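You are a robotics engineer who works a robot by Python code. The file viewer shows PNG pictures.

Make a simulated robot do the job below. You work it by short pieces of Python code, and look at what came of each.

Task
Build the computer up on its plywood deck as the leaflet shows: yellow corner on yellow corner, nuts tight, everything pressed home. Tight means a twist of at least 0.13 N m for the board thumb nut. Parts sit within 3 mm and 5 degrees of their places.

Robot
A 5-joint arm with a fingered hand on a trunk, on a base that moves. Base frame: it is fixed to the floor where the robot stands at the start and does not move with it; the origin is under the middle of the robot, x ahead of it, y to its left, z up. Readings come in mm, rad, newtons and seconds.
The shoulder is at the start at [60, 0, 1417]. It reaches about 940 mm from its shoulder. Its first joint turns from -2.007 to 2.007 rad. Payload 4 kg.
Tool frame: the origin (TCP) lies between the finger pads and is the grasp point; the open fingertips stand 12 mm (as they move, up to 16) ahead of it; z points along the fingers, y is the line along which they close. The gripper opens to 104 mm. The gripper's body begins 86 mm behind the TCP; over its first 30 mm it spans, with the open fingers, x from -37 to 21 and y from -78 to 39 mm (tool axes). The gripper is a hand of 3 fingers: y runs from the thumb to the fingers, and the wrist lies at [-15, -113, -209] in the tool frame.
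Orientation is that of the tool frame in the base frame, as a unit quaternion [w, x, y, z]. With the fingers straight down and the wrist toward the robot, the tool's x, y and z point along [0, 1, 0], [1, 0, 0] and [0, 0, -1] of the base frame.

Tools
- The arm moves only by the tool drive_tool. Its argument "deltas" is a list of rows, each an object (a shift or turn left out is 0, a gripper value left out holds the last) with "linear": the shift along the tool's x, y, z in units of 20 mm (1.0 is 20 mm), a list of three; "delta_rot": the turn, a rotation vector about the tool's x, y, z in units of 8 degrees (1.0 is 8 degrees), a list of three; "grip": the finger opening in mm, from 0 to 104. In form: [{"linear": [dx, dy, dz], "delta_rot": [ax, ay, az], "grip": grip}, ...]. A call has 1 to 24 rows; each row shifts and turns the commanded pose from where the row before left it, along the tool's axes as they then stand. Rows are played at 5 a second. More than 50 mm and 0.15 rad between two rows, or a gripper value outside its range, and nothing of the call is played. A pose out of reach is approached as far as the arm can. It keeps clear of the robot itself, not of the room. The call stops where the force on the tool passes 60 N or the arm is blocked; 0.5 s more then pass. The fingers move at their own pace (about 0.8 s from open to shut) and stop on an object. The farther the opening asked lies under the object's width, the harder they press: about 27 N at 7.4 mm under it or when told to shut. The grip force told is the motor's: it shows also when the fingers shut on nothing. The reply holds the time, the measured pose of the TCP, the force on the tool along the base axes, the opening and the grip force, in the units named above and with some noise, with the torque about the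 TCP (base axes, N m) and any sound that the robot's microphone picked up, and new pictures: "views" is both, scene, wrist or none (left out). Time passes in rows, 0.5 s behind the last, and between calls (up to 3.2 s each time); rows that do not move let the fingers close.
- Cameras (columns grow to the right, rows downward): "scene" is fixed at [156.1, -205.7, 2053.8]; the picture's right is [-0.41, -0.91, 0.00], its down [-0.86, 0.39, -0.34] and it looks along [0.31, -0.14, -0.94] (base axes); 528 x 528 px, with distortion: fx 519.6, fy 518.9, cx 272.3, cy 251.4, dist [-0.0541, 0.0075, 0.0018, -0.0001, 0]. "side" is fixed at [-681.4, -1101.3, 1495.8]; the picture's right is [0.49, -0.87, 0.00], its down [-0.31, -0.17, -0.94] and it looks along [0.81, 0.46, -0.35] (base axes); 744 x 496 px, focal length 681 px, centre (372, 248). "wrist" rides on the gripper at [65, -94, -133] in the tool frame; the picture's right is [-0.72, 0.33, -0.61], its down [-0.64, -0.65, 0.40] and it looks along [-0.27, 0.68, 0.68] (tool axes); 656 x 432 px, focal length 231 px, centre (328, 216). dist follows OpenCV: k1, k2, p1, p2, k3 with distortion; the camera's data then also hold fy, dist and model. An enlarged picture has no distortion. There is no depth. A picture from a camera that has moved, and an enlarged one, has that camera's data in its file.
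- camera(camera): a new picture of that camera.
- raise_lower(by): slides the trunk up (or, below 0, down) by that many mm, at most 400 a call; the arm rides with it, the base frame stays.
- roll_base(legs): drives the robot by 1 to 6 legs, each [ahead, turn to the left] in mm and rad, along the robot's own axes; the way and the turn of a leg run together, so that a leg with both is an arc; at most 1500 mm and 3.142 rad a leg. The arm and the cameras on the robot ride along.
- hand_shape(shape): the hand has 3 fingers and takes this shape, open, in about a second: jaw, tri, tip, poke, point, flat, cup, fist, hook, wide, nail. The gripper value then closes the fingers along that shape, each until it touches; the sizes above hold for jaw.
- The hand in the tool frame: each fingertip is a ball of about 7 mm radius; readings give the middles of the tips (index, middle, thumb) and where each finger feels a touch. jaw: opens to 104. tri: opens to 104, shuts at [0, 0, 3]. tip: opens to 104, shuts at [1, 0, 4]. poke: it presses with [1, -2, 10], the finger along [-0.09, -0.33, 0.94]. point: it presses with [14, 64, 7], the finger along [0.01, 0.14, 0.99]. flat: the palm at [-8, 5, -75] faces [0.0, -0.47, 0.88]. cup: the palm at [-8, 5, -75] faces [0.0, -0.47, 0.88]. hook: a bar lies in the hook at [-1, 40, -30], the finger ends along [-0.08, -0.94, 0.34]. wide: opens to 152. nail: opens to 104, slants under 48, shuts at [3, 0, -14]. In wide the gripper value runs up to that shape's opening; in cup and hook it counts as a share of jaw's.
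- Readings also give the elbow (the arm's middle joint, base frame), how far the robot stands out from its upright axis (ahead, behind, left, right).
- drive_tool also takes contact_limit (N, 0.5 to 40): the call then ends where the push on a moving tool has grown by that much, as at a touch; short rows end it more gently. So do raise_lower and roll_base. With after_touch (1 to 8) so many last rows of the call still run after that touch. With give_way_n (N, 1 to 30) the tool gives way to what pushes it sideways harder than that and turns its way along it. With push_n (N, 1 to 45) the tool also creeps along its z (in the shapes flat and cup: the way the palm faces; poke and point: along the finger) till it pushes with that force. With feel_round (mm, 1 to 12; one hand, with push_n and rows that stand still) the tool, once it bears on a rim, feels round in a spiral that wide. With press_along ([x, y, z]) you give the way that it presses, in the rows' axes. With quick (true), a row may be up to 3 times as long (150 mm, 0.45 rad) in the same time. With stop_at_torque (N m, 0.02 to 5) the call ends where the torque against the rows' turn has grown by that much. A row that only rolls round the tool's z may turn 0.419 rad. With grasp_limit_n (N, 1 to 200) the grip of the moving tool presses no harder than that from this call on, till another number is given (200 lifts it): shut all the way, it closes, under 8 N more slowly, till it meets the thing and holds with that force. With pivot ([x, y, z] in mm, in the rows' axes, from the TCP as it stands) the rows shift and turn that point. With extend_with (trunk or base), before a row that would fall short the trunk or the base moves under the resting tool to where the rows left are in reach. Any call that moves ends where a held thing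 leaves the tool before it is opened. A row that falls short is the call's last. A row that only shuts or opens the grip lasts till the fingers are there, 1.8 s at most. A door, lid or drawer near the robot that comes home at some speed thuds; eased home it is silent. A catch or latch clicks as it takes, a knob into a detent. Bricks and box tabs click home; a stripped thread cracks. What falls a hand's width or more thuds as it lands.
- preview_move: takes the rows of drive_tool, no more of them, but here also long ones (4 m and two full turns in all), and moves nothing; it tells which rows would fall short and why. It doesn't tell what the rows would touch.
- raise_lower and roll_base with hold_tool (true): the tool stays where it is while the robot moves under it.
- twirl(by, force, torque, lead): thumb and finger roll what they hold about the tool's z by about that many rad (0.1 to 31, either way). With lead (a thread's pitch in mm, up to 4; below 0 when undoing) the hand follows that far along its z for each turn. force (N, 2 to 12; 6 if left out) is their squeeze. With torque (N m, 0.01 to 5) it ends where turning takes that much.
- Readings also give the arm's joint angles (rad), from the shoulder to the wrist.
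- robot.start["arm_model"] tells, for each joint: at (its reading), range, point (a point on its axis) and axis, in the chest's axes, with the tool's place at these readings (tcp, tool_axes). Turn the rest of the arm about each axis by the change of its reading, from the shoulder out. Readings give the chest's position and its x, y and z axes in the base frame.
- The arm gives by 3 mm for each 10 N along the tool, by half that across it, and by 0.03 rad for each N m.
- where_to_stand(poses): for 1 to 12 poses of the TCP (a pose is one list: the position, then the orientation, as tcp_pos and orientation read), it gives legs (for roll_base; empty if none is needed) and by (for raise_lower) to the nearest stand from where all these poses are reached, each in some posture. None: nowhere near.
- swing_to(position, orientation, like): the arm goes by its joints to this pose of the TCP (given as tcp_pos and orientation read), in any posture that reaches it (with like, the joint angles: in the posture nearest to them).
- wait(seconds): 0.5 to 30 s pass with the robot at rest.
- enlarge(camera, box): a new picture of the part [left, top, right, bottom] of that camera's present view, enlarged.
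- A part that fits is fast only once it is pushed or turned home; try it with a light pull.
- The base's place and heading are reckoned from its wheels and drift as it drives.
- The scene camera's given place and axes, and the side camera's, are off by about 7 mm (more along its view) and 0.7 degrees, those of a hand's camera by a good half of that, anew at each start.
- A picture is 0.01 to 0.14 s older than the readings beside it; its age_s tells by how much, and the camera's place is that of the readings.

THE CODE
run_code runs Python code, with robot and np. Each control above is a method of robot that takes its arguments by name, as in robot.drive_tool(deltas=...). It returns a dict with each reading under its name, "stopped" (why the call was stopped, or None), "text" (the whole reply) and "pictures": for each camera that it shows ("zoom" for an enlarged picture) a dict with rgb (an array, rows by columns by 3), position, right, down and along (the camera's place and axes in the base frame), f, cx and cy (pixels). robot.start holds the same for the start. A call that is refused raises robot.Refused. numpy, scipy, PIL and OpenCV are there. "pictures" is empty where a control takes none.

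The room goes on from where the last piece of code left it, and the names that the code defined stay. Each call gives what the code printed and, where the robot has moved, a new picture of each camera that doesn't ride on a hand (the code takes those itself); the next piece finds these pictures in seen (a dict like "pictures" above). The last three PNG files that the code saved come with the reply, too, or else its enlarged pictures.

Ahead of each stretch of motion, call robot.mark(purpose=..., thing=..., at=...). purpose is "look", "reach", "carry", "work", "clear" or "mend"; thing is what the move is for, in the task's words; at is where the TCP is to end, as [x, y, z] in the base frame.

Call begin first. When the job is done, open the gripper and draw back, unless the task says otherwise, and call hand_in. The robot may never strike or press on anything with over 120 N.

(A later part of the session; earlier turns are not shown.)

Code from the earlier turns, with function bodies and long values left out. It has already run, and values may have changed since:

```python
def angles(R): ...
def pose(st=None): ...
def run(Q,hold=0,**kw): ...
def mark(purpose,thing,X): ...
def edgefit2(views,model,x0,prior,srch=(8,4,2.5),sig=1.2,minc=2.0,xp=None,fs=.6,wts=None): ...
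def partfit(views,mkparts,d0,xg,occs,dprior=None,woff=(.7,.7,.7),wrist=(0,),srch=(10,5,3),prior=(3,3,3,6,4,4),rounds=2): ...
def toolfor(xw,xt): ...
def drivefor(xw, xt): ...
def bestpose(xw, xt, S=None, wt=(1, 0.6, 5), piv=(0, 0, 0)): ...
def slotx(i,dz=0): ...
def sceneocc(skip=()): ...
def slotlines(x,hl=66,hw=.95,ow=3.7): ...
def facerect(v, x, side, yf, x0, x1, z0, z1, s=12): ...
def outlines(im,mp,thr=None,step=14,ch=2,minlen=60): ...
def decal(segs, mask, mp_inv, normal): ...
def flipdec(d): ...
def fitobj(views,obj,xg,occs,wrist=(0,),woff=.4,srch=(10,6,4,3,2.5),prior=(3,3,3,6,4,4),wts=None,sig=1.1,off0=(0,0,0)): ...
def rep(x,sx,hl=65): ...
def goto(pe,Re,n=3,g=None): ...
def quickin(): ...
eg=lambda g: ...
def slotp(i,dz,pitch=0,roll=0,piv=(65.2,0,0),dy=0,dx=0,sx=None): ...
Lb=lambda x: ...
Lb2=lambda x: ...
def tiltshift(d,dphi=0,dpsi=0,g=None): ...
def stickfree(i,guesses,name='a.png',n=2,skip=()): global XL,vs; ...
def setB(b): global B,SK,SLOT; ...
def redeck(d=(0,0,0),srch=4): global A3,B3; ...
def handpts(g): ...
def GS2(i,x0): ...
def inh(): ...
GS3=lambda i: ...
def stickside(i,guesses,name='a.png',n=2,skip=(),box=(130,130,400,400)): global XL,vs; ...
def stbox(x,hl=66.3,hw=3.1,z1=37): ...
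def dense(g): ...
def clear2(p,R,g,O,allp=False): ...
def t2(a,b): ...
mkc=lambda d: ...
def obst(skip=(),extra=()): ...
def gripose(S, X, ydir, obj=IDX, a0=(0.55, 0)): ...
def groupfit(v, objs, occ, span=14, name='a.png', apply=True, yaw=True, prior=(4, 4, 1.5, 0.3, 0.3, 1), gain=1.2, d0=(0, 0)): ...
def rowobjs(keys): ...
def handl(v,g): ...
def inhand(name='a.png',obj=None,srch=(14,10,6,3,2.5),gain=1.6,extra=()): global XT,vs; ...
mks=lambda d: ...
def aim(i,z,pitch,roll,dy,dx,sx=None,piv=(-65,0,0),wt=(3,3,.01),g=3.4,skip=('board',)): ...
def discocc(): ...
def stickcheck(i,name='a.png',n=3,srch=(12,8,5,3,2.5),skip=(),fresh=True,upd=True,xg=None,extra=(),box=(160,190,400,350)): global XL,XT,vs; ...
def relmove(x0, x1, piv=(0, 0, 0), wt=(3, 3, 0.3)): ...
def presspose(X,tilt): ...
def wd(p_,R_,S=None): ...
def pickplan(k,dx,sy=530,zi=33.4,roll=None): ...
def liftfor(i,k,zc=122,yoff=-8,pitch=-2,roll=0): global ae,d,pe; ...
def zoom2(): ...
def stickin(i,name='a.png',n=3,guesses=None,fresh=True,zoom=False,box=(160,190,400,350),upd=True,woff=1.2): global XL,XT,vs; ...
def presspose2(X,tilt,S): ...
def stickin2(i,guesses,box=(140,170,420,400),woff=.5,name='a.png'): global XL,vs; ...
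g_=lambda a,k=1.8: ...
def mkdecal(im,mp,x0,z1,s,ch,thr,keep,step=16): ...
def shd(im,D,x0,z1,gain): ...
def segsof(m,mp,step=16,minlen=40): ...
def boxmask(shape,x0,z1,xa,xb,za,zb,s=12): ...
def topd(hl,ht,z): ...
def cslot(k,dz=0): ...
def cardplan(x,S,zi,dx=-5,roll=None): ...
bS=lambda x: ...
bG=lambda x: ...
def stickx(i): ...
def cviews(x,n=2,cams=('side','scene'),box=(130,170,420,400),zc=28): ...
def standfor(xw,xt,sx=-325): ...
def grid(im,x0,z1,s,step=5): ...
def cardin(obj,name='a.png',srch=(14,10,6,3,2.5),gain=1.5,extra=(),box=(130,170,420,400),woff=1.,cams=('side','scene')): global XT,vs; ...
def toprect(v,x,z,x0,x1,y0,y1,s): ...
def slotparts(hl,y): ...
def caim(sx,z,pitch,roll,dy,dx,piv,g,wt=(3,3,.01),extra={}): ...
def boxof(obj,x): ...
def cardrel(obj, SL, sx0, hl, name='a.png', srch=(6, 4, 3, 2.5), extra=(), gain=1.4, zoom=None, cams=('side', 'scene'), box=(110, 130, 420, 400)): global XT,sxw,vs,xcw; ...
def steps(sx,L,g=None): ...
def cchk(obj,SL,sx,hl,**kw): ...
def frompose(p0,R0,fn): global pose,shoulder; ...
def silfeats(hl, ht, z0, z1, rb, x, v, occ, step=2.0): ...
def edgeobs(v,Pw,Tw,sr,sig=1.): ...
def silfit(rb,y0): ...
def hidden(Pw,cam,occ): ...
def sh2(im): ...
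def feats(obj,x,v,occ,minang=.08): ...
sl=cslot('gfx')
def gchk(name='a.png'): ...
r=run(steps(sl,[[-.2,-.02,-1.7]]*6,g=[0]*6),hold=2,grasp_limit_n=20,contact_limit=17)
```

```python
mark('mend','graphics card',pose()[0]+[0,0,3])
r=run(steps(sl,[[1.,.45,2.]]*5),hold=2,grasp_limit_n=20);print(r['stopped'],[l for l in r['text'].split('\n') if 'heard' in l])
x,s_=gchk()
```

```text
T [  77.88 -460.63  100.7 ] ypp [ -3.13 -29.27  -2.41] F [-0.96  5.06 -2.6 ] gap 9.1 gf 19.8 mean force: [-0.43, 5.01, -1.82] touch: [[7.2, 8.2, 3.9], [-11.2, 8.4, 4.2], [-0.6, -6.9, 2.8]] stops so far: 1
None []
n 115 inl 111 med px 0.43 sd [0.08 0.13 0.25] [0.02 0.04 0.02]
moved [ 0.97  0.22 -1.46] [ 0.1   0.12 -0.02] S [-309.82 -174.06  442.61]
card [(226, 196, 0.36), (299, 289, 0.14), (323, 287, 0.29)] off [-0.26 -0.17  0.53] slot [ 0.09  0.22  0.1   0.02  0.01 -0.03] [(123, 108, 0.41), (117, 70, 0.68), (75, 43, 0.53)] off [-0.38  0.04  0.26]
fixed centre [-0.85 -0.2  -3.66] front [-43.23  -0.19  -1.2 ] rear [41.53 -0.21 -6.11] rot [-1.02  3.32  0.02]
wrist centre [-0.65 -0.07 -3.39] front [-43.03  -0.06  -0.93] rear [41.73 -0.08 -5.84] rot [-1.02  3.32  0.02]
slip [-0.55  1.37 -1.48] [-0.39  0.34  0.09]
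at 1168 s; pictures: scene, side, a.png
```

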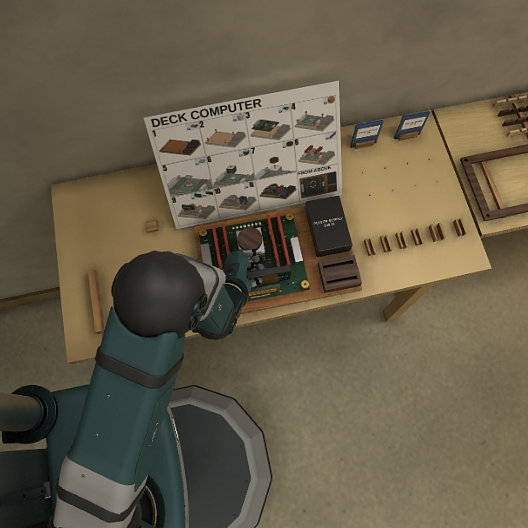

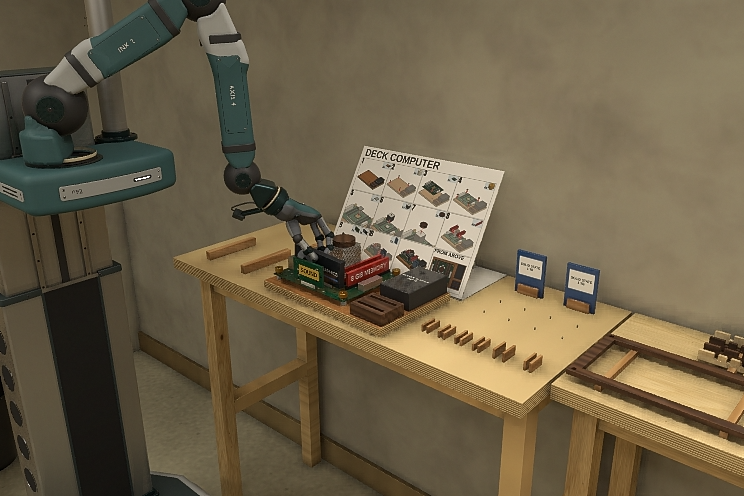

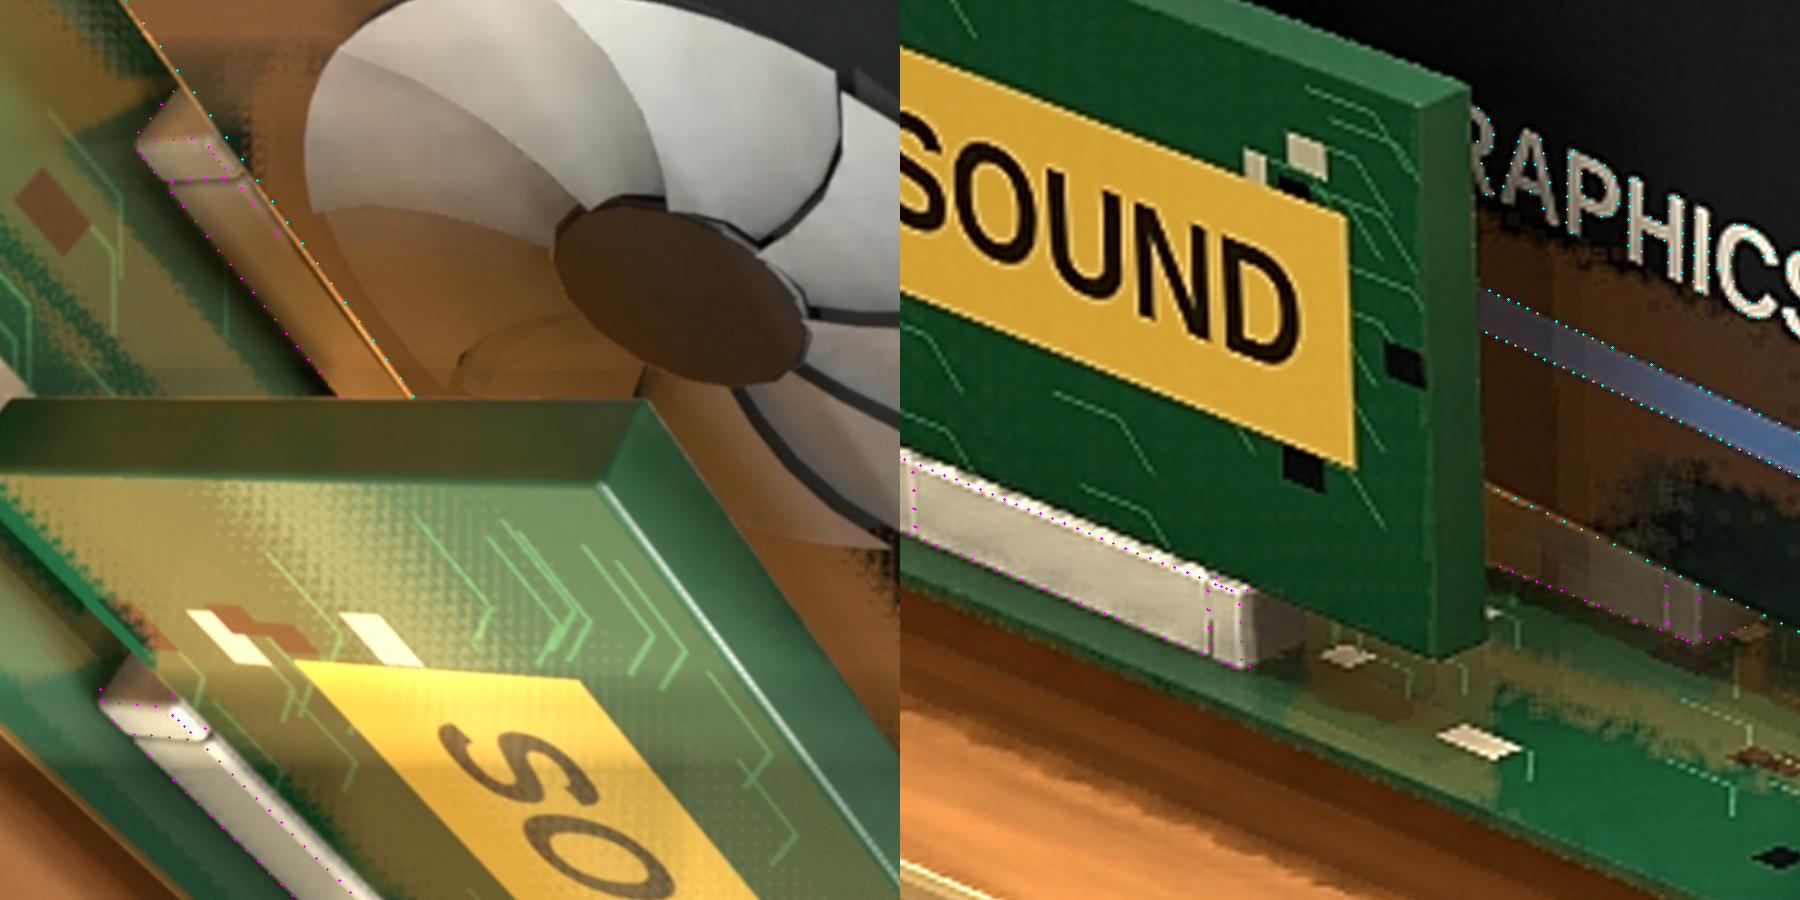

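```python
r=run(steps(sl,[[.1,0,1.6]]*4),hold=2,grasp_limit_n=20);print(r['stopped'],[l for l in r['text'].split('\n') if 'heard' in l])
x,s_=gchk()
```

```text
T [  78.93 -461.82  105.09] ypp [ -3.47 -29.03  -2.43] F [ 0.65 -0.97 -2.6 ] gap 8.9 gf 20.5 mean force: [-0.29, 0.15, -1.62] touch: [[6.1, 8.2, 4.5], [-12.1, 8.9, 3.7], [-2.1, -6.7, 2.8]] stops so far: 1
None []
n 121 inl 116 med px 0.42 sd [0.1  0.15 0.3 ] [0.02 0.05 0.02]
moved [ 0.2  -0.72  0.39] [ 0.11  0.16 -0.01] S [-308.42 -176.13  443.1 ]
card [(294, 264, 0.32), (354, 325, 0.11), (339, 309, 0.28)] off [-0.22 -0.28  0.61] slot [ 0.08  0.28  0.01  0.02 -0.01 -0.01] [(133, 114, 0.49), (158, 96, 0.68), (67, 41, 0.5)] off [-0.36 -0.13  0.35]
fixed centre [ 2.75 -1.54  2.83] front [-39.63  -2.5    4.95] rear [45.14 -0.57  0.7 ] rot [-2.85  2.83  1.38]
wrist centre [ 2.9  -1.39  3.09] front [-39.49  -2.35   5.22] rear [45.28 -0.42  0.97] rot [-2.85  2.83  1.38]
slip [-1.71 -1.75  0.23] [-2.03  0.89  1.7 ]
at 1170 s; pictures: scene, side, a.png
```

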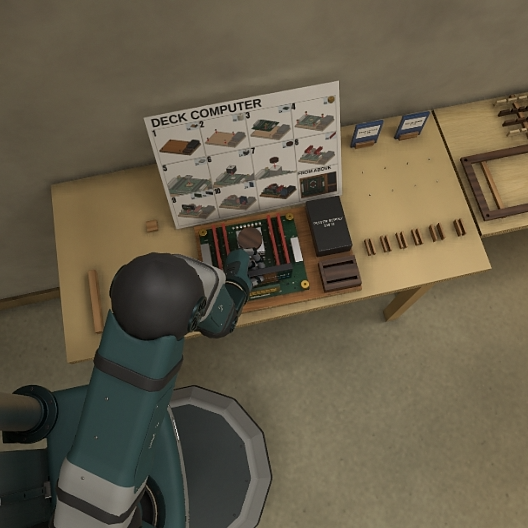

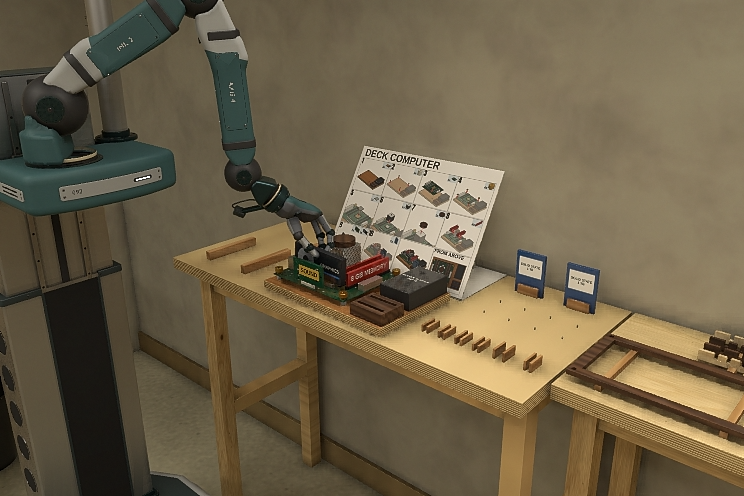

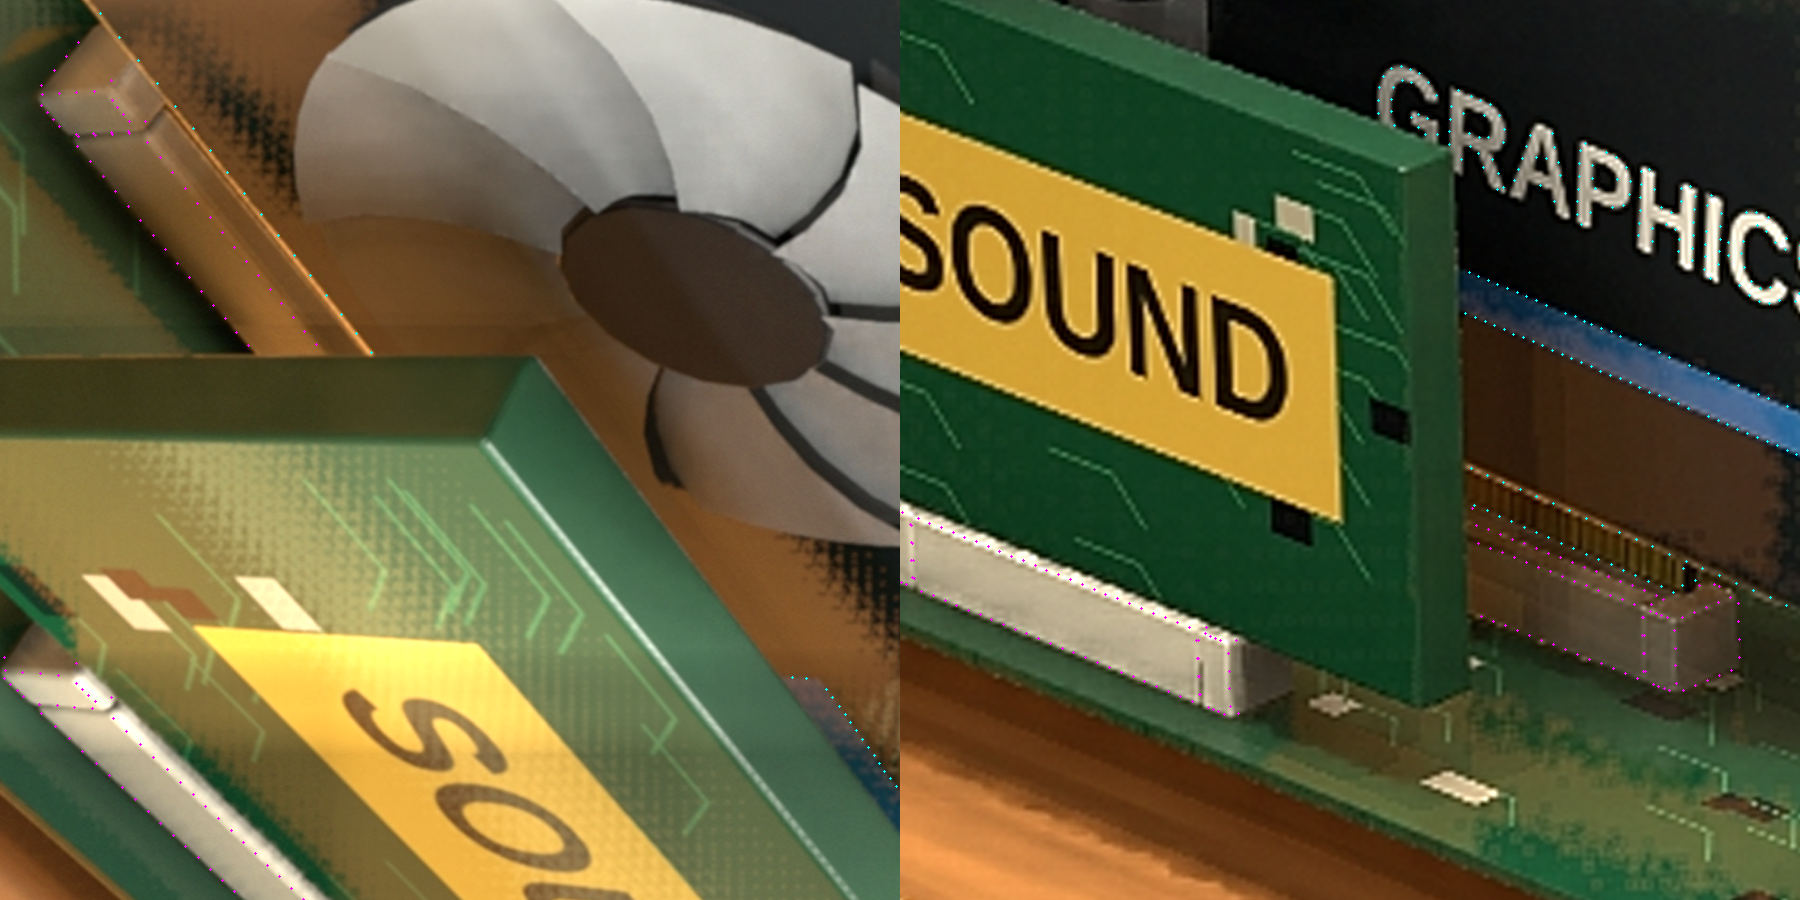

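```python
x0=x.copy();s0=s_.copy()
for pt_,rl in ((2,.5),(1.7,.8),(1.5,1.)):
    x1=slotp(0,3.,pt_,rl,piv=(0,0,0),dy=-.1,dx=-.2,sx=s0);pe,Re,ae,er=relmove(x0,x1,wt=(3,3,.01));print(pt_,rl,(pe-pose()[0]).round(2),np.degrees(ae-angles(pose()[1])[1:]).round(2),er.round(2))
x1=slotp(0,3.1,1.8,.6,piv=(0,0,0),dy=-.1,dx=-.2,sx=s0);pe,Re,ae,er=relmove(x0,x1,wt=(3,3,.01))
r=run(goto(pe,Re,3),hold=2,grasp_limit_n=20);print(r['stopped'])
x,s_=gchk()
```

```text
2 0.5 [-1.95  3.86  0.18] [-0.68 -3.37] [0.   0.   0.54]
1.7 0.8 [-2.26  4.18  0.17] [-0.97 -3.69] [0.   0.   0.64]
1.5 1.0 [-2.47  4.39  0.15] [-1.16 -3.9 ] [0.  0.  0.7]
T [  77.97 -458.94  106.49] ypp [ -3.91 -30.23  -5.99] F [ 1.09  0.16 -1.3 ] gap 9.2 gf 19.4 mean force: [-0.19, 0.13, -1.97] touch: [[6.0, 7.2, 4.1], [-11.2, 10.9, 4.4], [-1.7, -6.7, 3.3]] stops so far: 1
None
n 137 inl 135 med px 0.43 sd [0.09 0.14 0.26] [0.02 0.04 0.02]
moved [-0.9   0.98 -0.8 ] [ 0.23  0.22 -0.06] S [-309.31 -175.04  442.3 ]
card [(268, 231, 0.38), (353, 342, 0.26), (311, 271, 0.29)] off [-0.23 -0.39  0.81] slot [ 0.17  0.27 -0.03  0.01 -0.01  0.03] [(130, 105, 0.56), (164, 101, 0.69), (109, 72, 0.33)] off [-0.36 -0.22  0.31]
fixed centre [-0.11 -0.87  2.89] front [-42.53  -2.27   3.65] rear [42.31  0.53  2.13] rot [-0.17  1.03  1.89]
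wrist centre [ 0.06 -0.74  3.39] front [-42.36  -2.14   4.15] rear [42.48  0.66  2.63] rot [-0.17  1.03  1.89]
slip [-0.72 -0.39  0.01] [-1.01  0.31  1.01]
at 1171 s; pictures: scene, side, a.png
```

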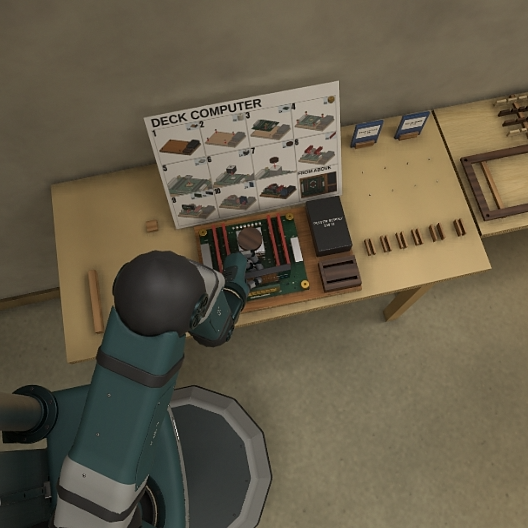

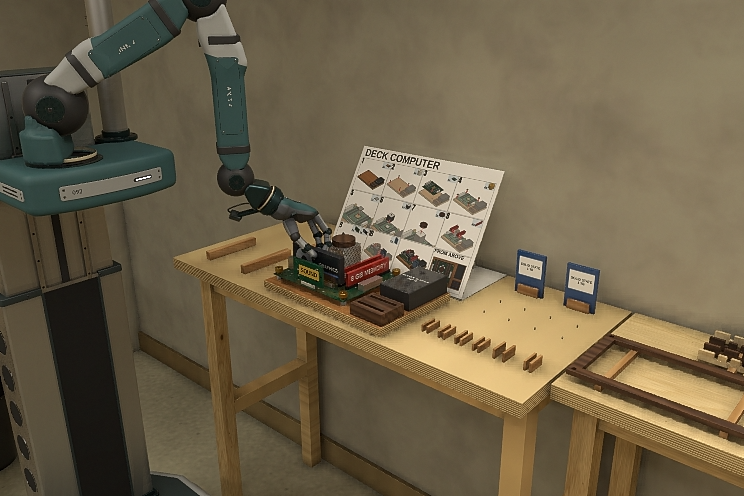

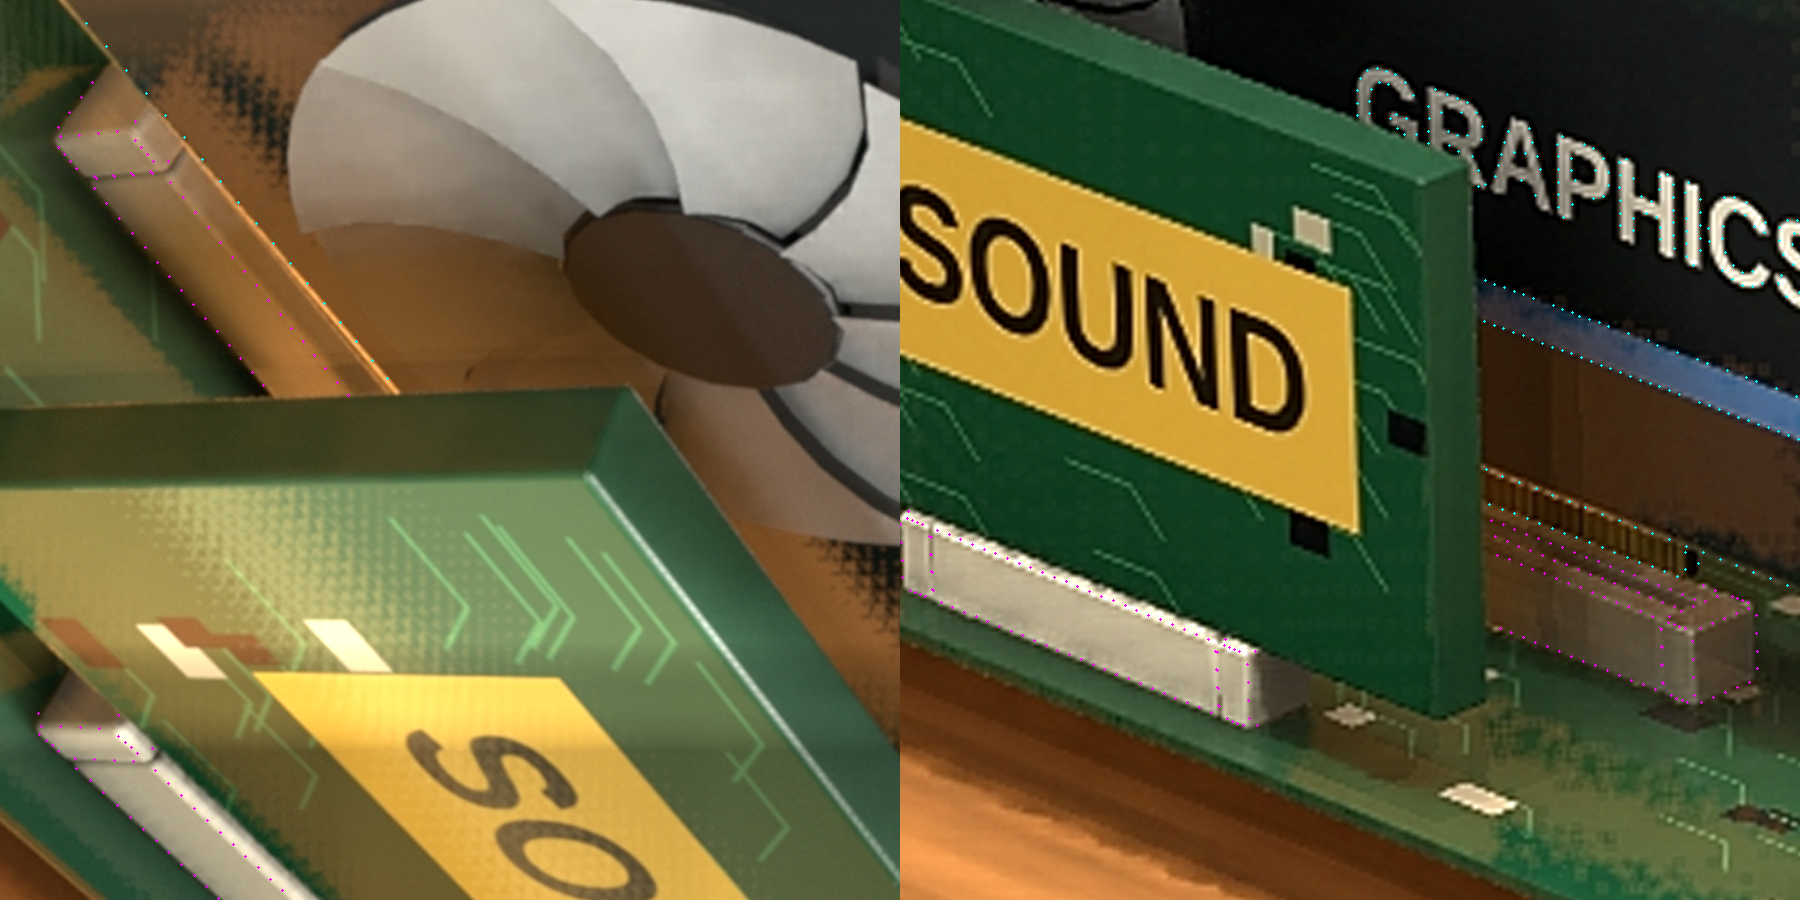

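```python
x0=x.copy();s0=s_.copy()
x1=slotp(0,2.6,2.3,.2,piv=(0,0,0),dy=-.4,dx=-.05,sx=s0);pe,Re,ae,er=relmove(x0,x1,wt=(3,3,.01));print((pe-pose()[0]).round(2),np.degrees(ae-angles(pose()[1])[1:]).round(2),er.round(2))
r=run(goto(pe,Re,2),hold=2,grasp_limit_n=20);print(r['stopped'])
x,s_=gchk()
```

```text
[ 0.1  -1.38 -0.26] [ 1.3  -0.28] [0.   0.   0.61]
T [  76.69 -459.17  104.6 ] ypp [ -5.61 -28.54  -6.11] F [ 0.34  1.12 -1.8 ] gap 9.2 gf 20.3 mean force: [-0.32, -0.02, -1.47] touch: [[5.9, 7.1, 3.4], [-10.5, 10.3, 3.7], [-1.6, -6.5, 2.9]] stops so far: 1
None
n 142 inl 140 med px 0.42 sd [0.08 0.13 0.24] [0.02 0.04 0.02]
moved [ 0.55 -0.43  0.39] [ 0.15  0.17 -0.01] S [-308.77 -175.48  442.69]
card [(253, 211, 0.45), (345, 323, 0.12), (323, 295, 0.3)] off [-0.37 -0.36  0.78] slot [ 0.18  0.33 -0.04  0.03 -0.01 -0.02] [(133, 117, 0.46), (155, 90, 0.92), (72, 44, 0.4)] off [-0.43 -0.24  0.35]
fixed centre [-0.02 -1.02  2.25] front [-42.42  -1.9    4.18] rear [42.37 -0.15  0.32] rot [-0.59  2.6   1.2 ]
wrist centre [ 0.1  -0.97  2.68] front [-42.3   -1.84   4.61] rear [42.49 -0.09  0.75] rot [-0.59  2.6   1.2 ]
slip [-0.69 -0.06  0.06] [-0.6   0.46  0.79]
at 1172 s; pictures: scene, side, a.png
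```

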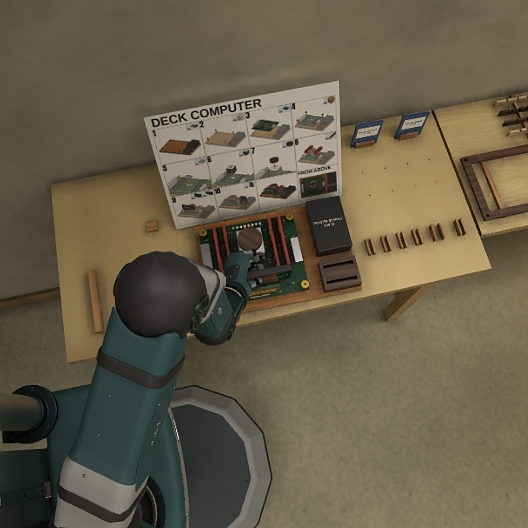

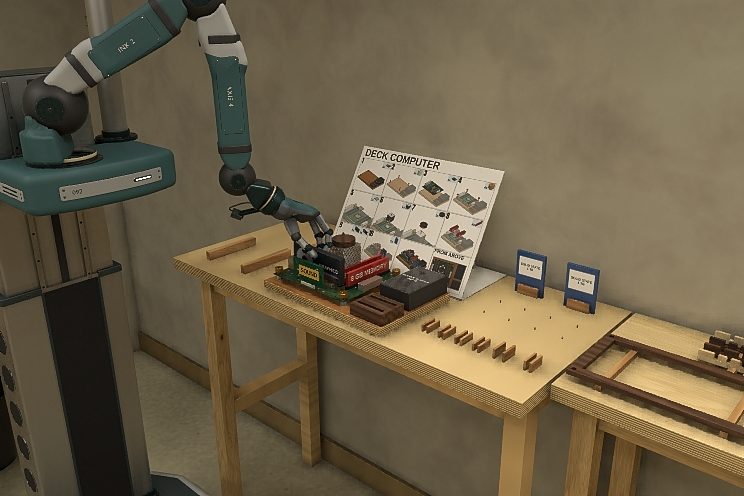

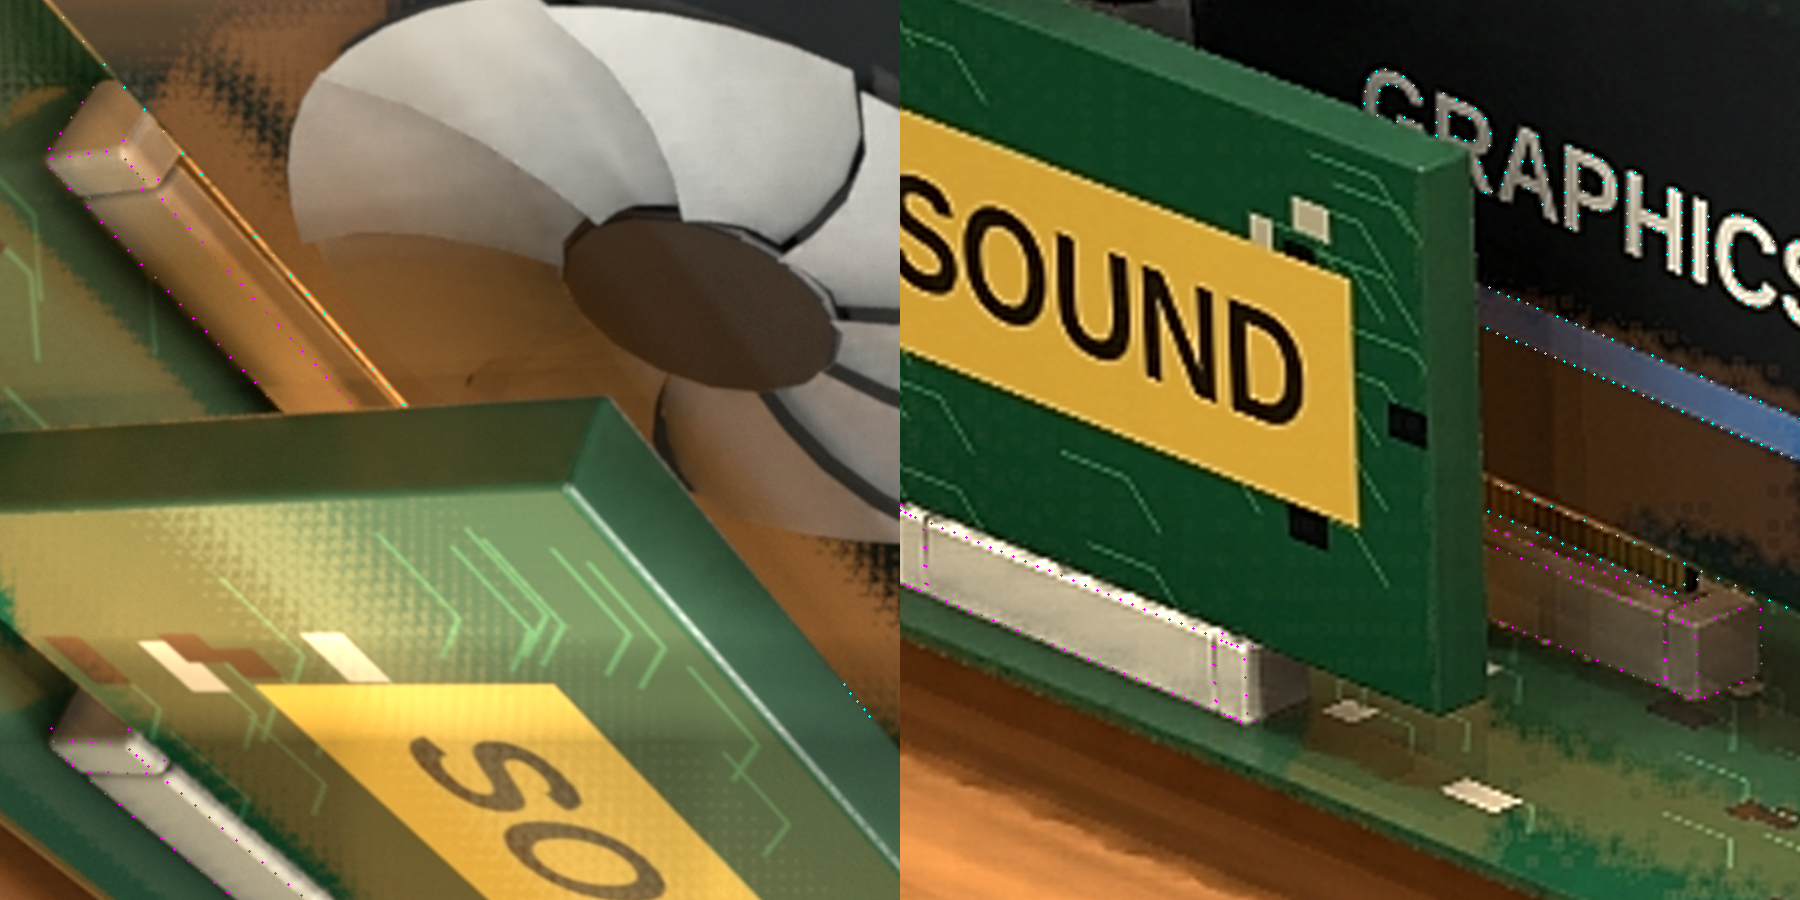

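```python
mark('work','graphics card',pose()[0]-[0,0,8.6])
r=run(steps(sl,[[0,.05,-1.],[.2,.4,-.5],[.25,.45,-.5],[.05,.2,-.8]]),hold=2,grasp_limit_n=20);print(r['stopped'])
x,s_=gchk()
```

```text
T [  78.35 -460.38  103.02] ypp [ -5.61 -28.54  -6.11] F [-0.04  0.8   0.1 ] gap 9.0 gf 19.5 mean force: [-0.56, 0.08, -0.17] touch: [[6.1, 6.4, 4.2], [-10.2, 9.6, 3.9], [-1.6, -6.4, 2.9]] stops so far: 1
None
n 138 inl 136 med px 0.44 sd [0.08 0.13 0.24] [0.02 0.04 0.02]
moved [0.   0.2  0.33] [0.12 0.18 0.02] S [-308.96 -175.17  443.02]
card [(248, 207, 0.4), (324, 306, 0.12), (333, 289, 0.31)] off [-0.39 -0.31  0.75] slot [ 0.19  0.1   0.02  0.04 -0.02 -0.07] [(130, 117, 0.49), (146, 101, 0.51), (75, 40, 1.07)] off [-0.4  -0.13  0.27]
fixed centre [ 0.08 -0.34  0.67] front [-42.31  -0.9    2.72] rear [42.48  0.23 -1.38] rot [-0.98  2.76  0.79]
wrist centre [ 0.26 -0.32  1.15] front [-42.13  -0.89   3.2 ] rear [42.66  0.24 -0.91] rot [-0.98  2.76  0.79]
slip [-0.43  0.27  0.09] [-0.16  0.43 -0.44]
at 1173 s; pictures: scene, side, a.png
```

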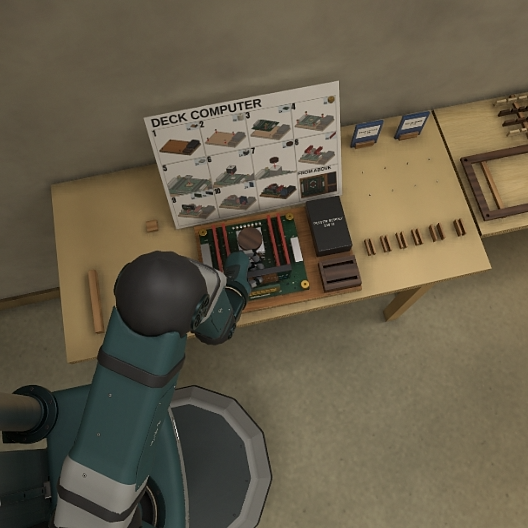

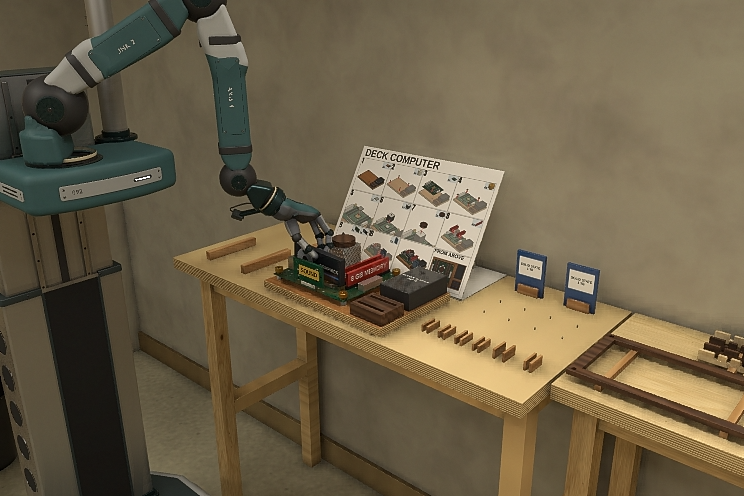

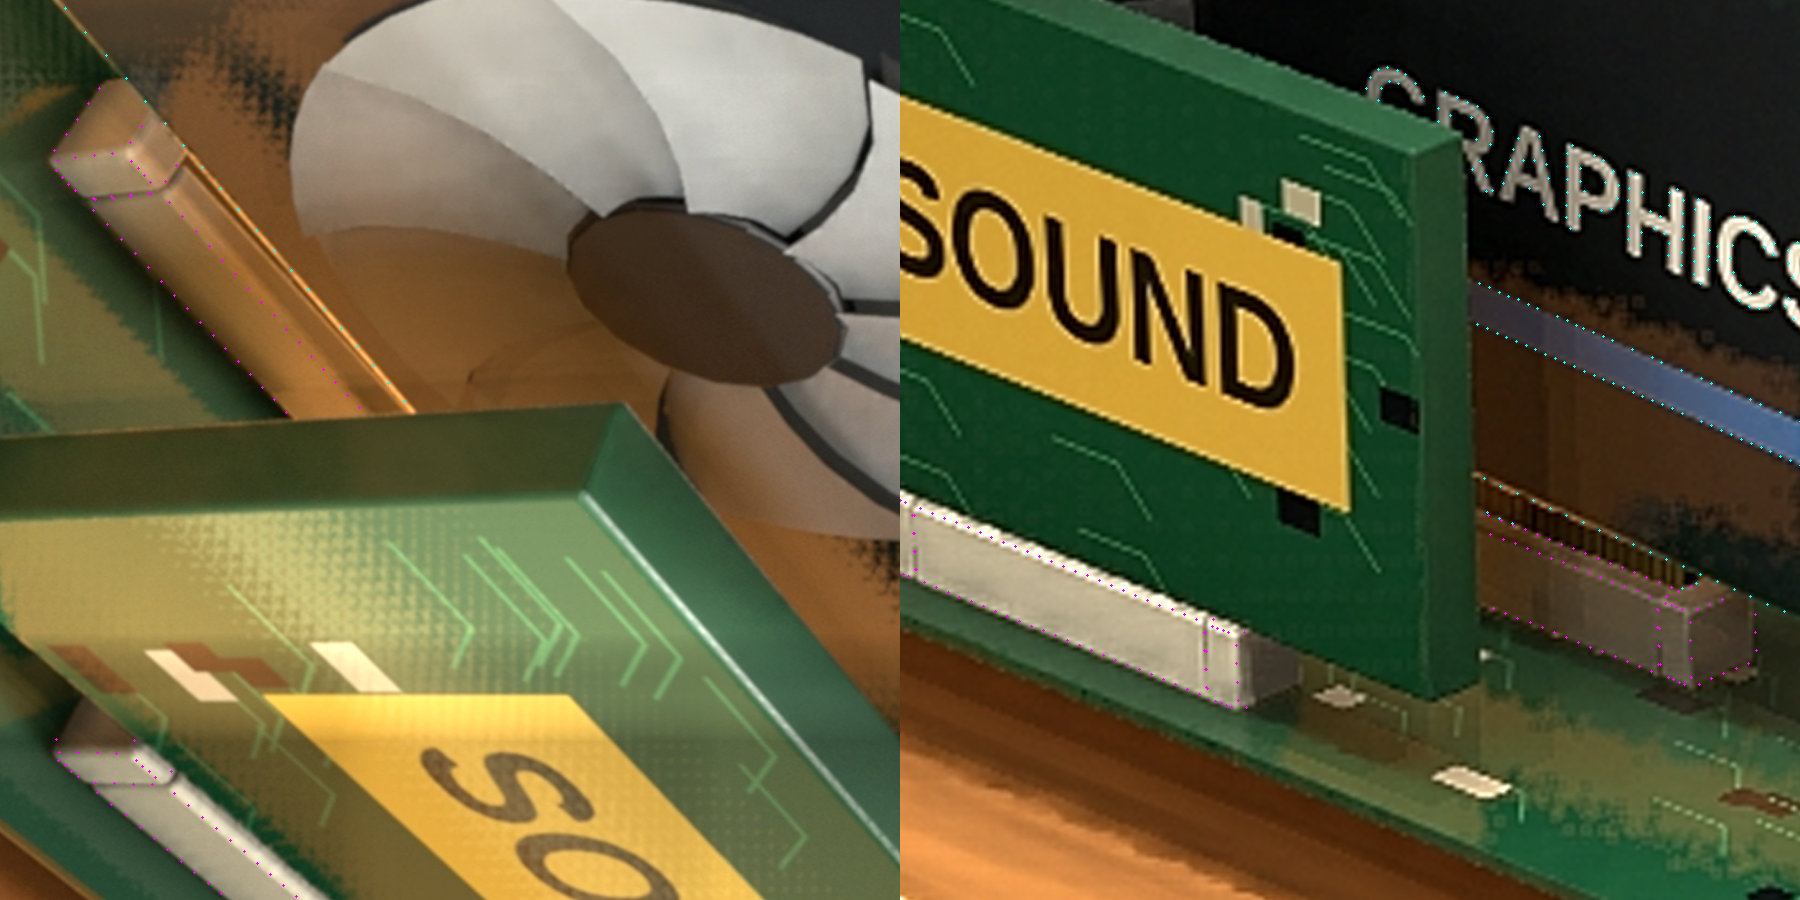

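```python
x0=x.copy();s0=s_.copy()
x1=slotp(0,.67-3.2,1.7,.8,piv=(0,0,0),dy=-.25,dx=.25,sx=s0);pe,Re,ae,er=relmove(x0,x1,wt=(3,3,.01));print((pe-pose()[0]).round(2),np.degrees(ae-angles(pose()[1])[1:]).round(2),er.round(2))
r=run(goto(pe,Re,4),hold=2,grasp_limit_n=20);print(r['stopped'])
x,s_=gchk()
```

```text
[-1.76  0.99 -3.25] [-0.94 -1.86] [0.   0.   0.68]
T [  75.9  -458.41  100.9 ] ypp [ -5.5  -29.64  -8.13] F [-0.57 -0.53  3.8 ] gap 9.3 gf 20.1 mean force: [-0.08, 0.25, 4.6] touch: [[6.4, 7.1, 3.2], [-11.0, 8.3, 4.5], [-1.4, -7.3, 2.9]] stops so far: 1
None
n 144 inl 142 med px 0.47 sd [0.08 0.12 0.23] [0.02 0.04 0.02]
moved [ 0.15 -1.16  0.22] [ 0.02  0.04 -0.09] S [-308.9  -176.31  443.24]
card [(237, 193, 0.38), (305, 287, 0.14), (334, 282, 0.31)] off [-0.35 -0.18  0.66] slot [ 0.31  0.08 -0.08  0.04 -0.01  0.04] [(138, 120, 0.47), (129, 88, 0.68), (75, 44, 0.97)] off [-0.6  -0.01  0.34]
fixed centre [ 0.16 -0.26 -1.1 ] front [-42.26  -0.31   0.59] rear [42.57 -0.21 -2.78] rot [1.59 2.27 0.03]
wrist centre [ 0.32 -0.   -0.77] front [-42.1   -0.05   0.91] rear [42.73  0.04 -2.45] rot [1.59 2.27 0.03]
slip [0.58 0.77 0.23] [ 1.11  0.08 -0.68]
at 1175 s; pictures: scene, side, a.png
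```

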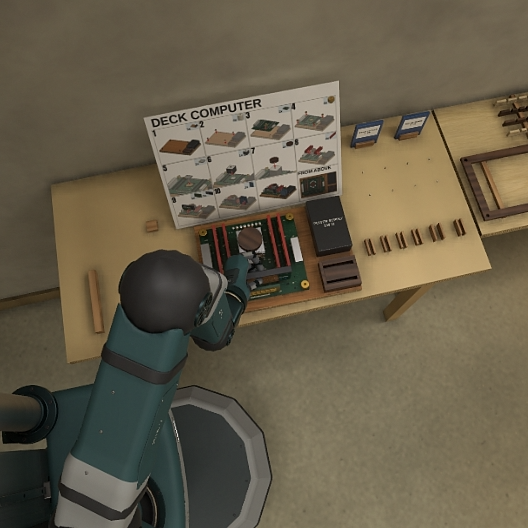

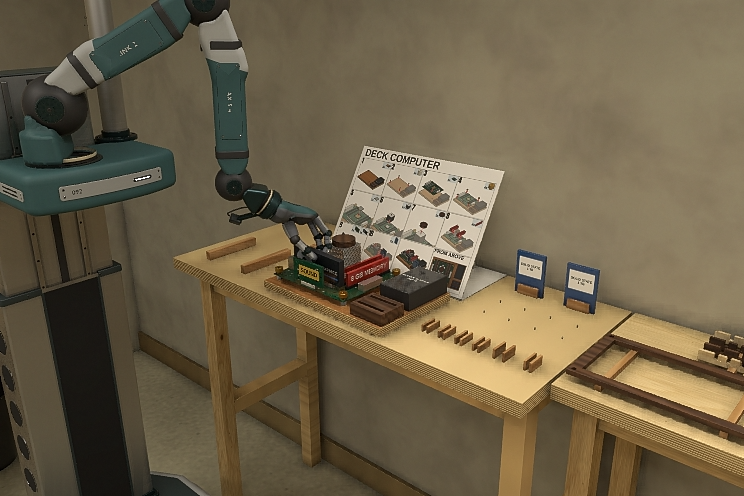

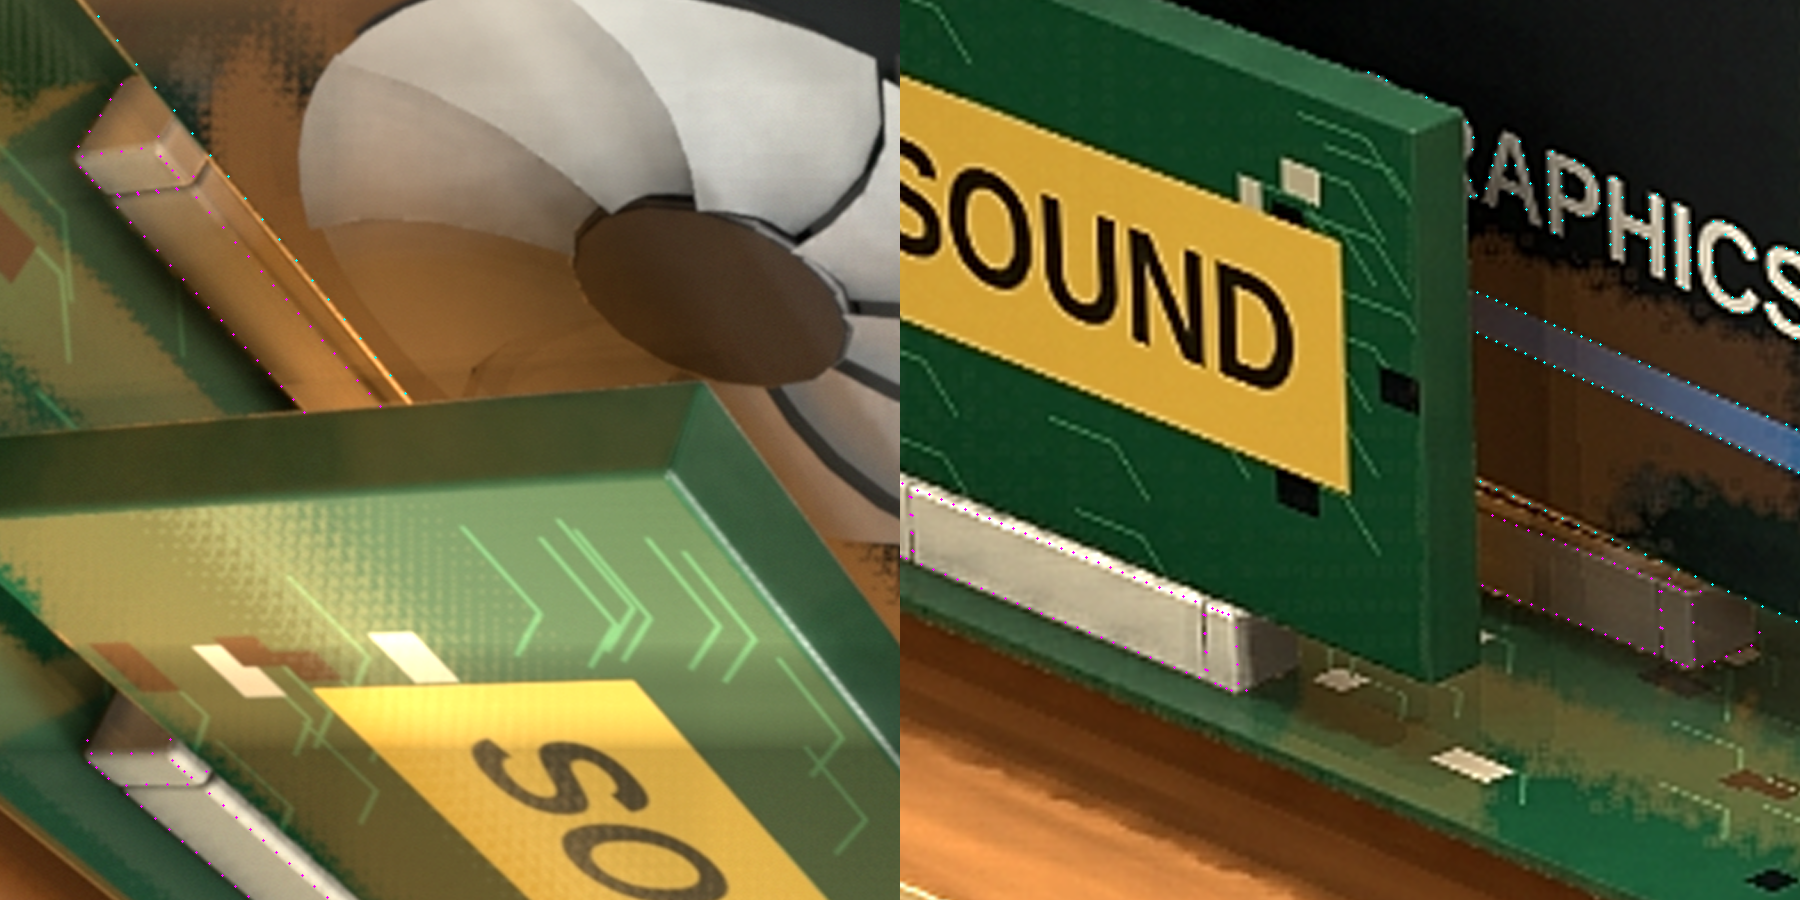

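```python
x0=x.copy();s0=s_.copy()
x1=slotp(0,-1.1-4.5,1.3,1.2,piv=(0,0,0),dy=-.26,dx=.2,sx=s0);pe,Re,ae,er=relmove(x0,x1,wt=(3,3,.01));print((pe-pose()[0]).round(2),np.degrees(ae-angles(pose()[1])[1:]).round(2),er.round(2))
r=run(goto(pe,Re,4),hold=2,grasp_limit_n=20);print(r['stopped'],[l for l in r['text'].split('\n') if 'heard' in l])
x,s_=gchk()
```

```text
[ 0.38  0.95 -4.51] [-1.03  0.3 ] [0.   0.   1.02]
T [  77.26 -460.25   99.03] ypp [ -4.52 -30.74  -8.09] F [-1.31 -1.77 10.  ] gap 9.3 gf 20.8 mean force: [-0.62, -1.38, 10.05] touch: [[5.8, 8.0, 3.2], [-11.1, 10.1, 4.3], [-2.3, -7.6, 2.6]] stops so far: 1
None []
n 142 inl 141 med px 0.48 sd [0.07 0.12 0.21] [0.02 0.03 0.02]
moved [-0.4   1.14  0.19] [ 0.12  0.1  -0.02] S [-309.8  -174.68  443.33]
card [(202, 165, 0.33), (295, 283, 0.11), (337, 292, 0.3)] off [-0.31 -0.13  0.67] slot [ 0.18  0.01 -0.02  0.03 -0.   -0.  ] [(134, 114, 0.56), (127, 72, 0.71), (76, 41, 1.0)] off [-0.47  0.1   0.36]
fixed centre [-0.01 -0.21 -2.43] front [-42.43  -0.28  -0.87] rear [42.41 -0.15 -3.99] rot [0.71 2.11 0.08]
wrist centre [ 0.22 -0.05 -2.12] front [-42.2   -0.11  -0.56] rear [42.65  0.02 -3.68] rot [0.71 2.11 0.08]
slip [-0.73  0.77  0.6 ] [ 0.13  1.32 -0.82]
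at 1176 s; pictures: scene, side, a.png
```

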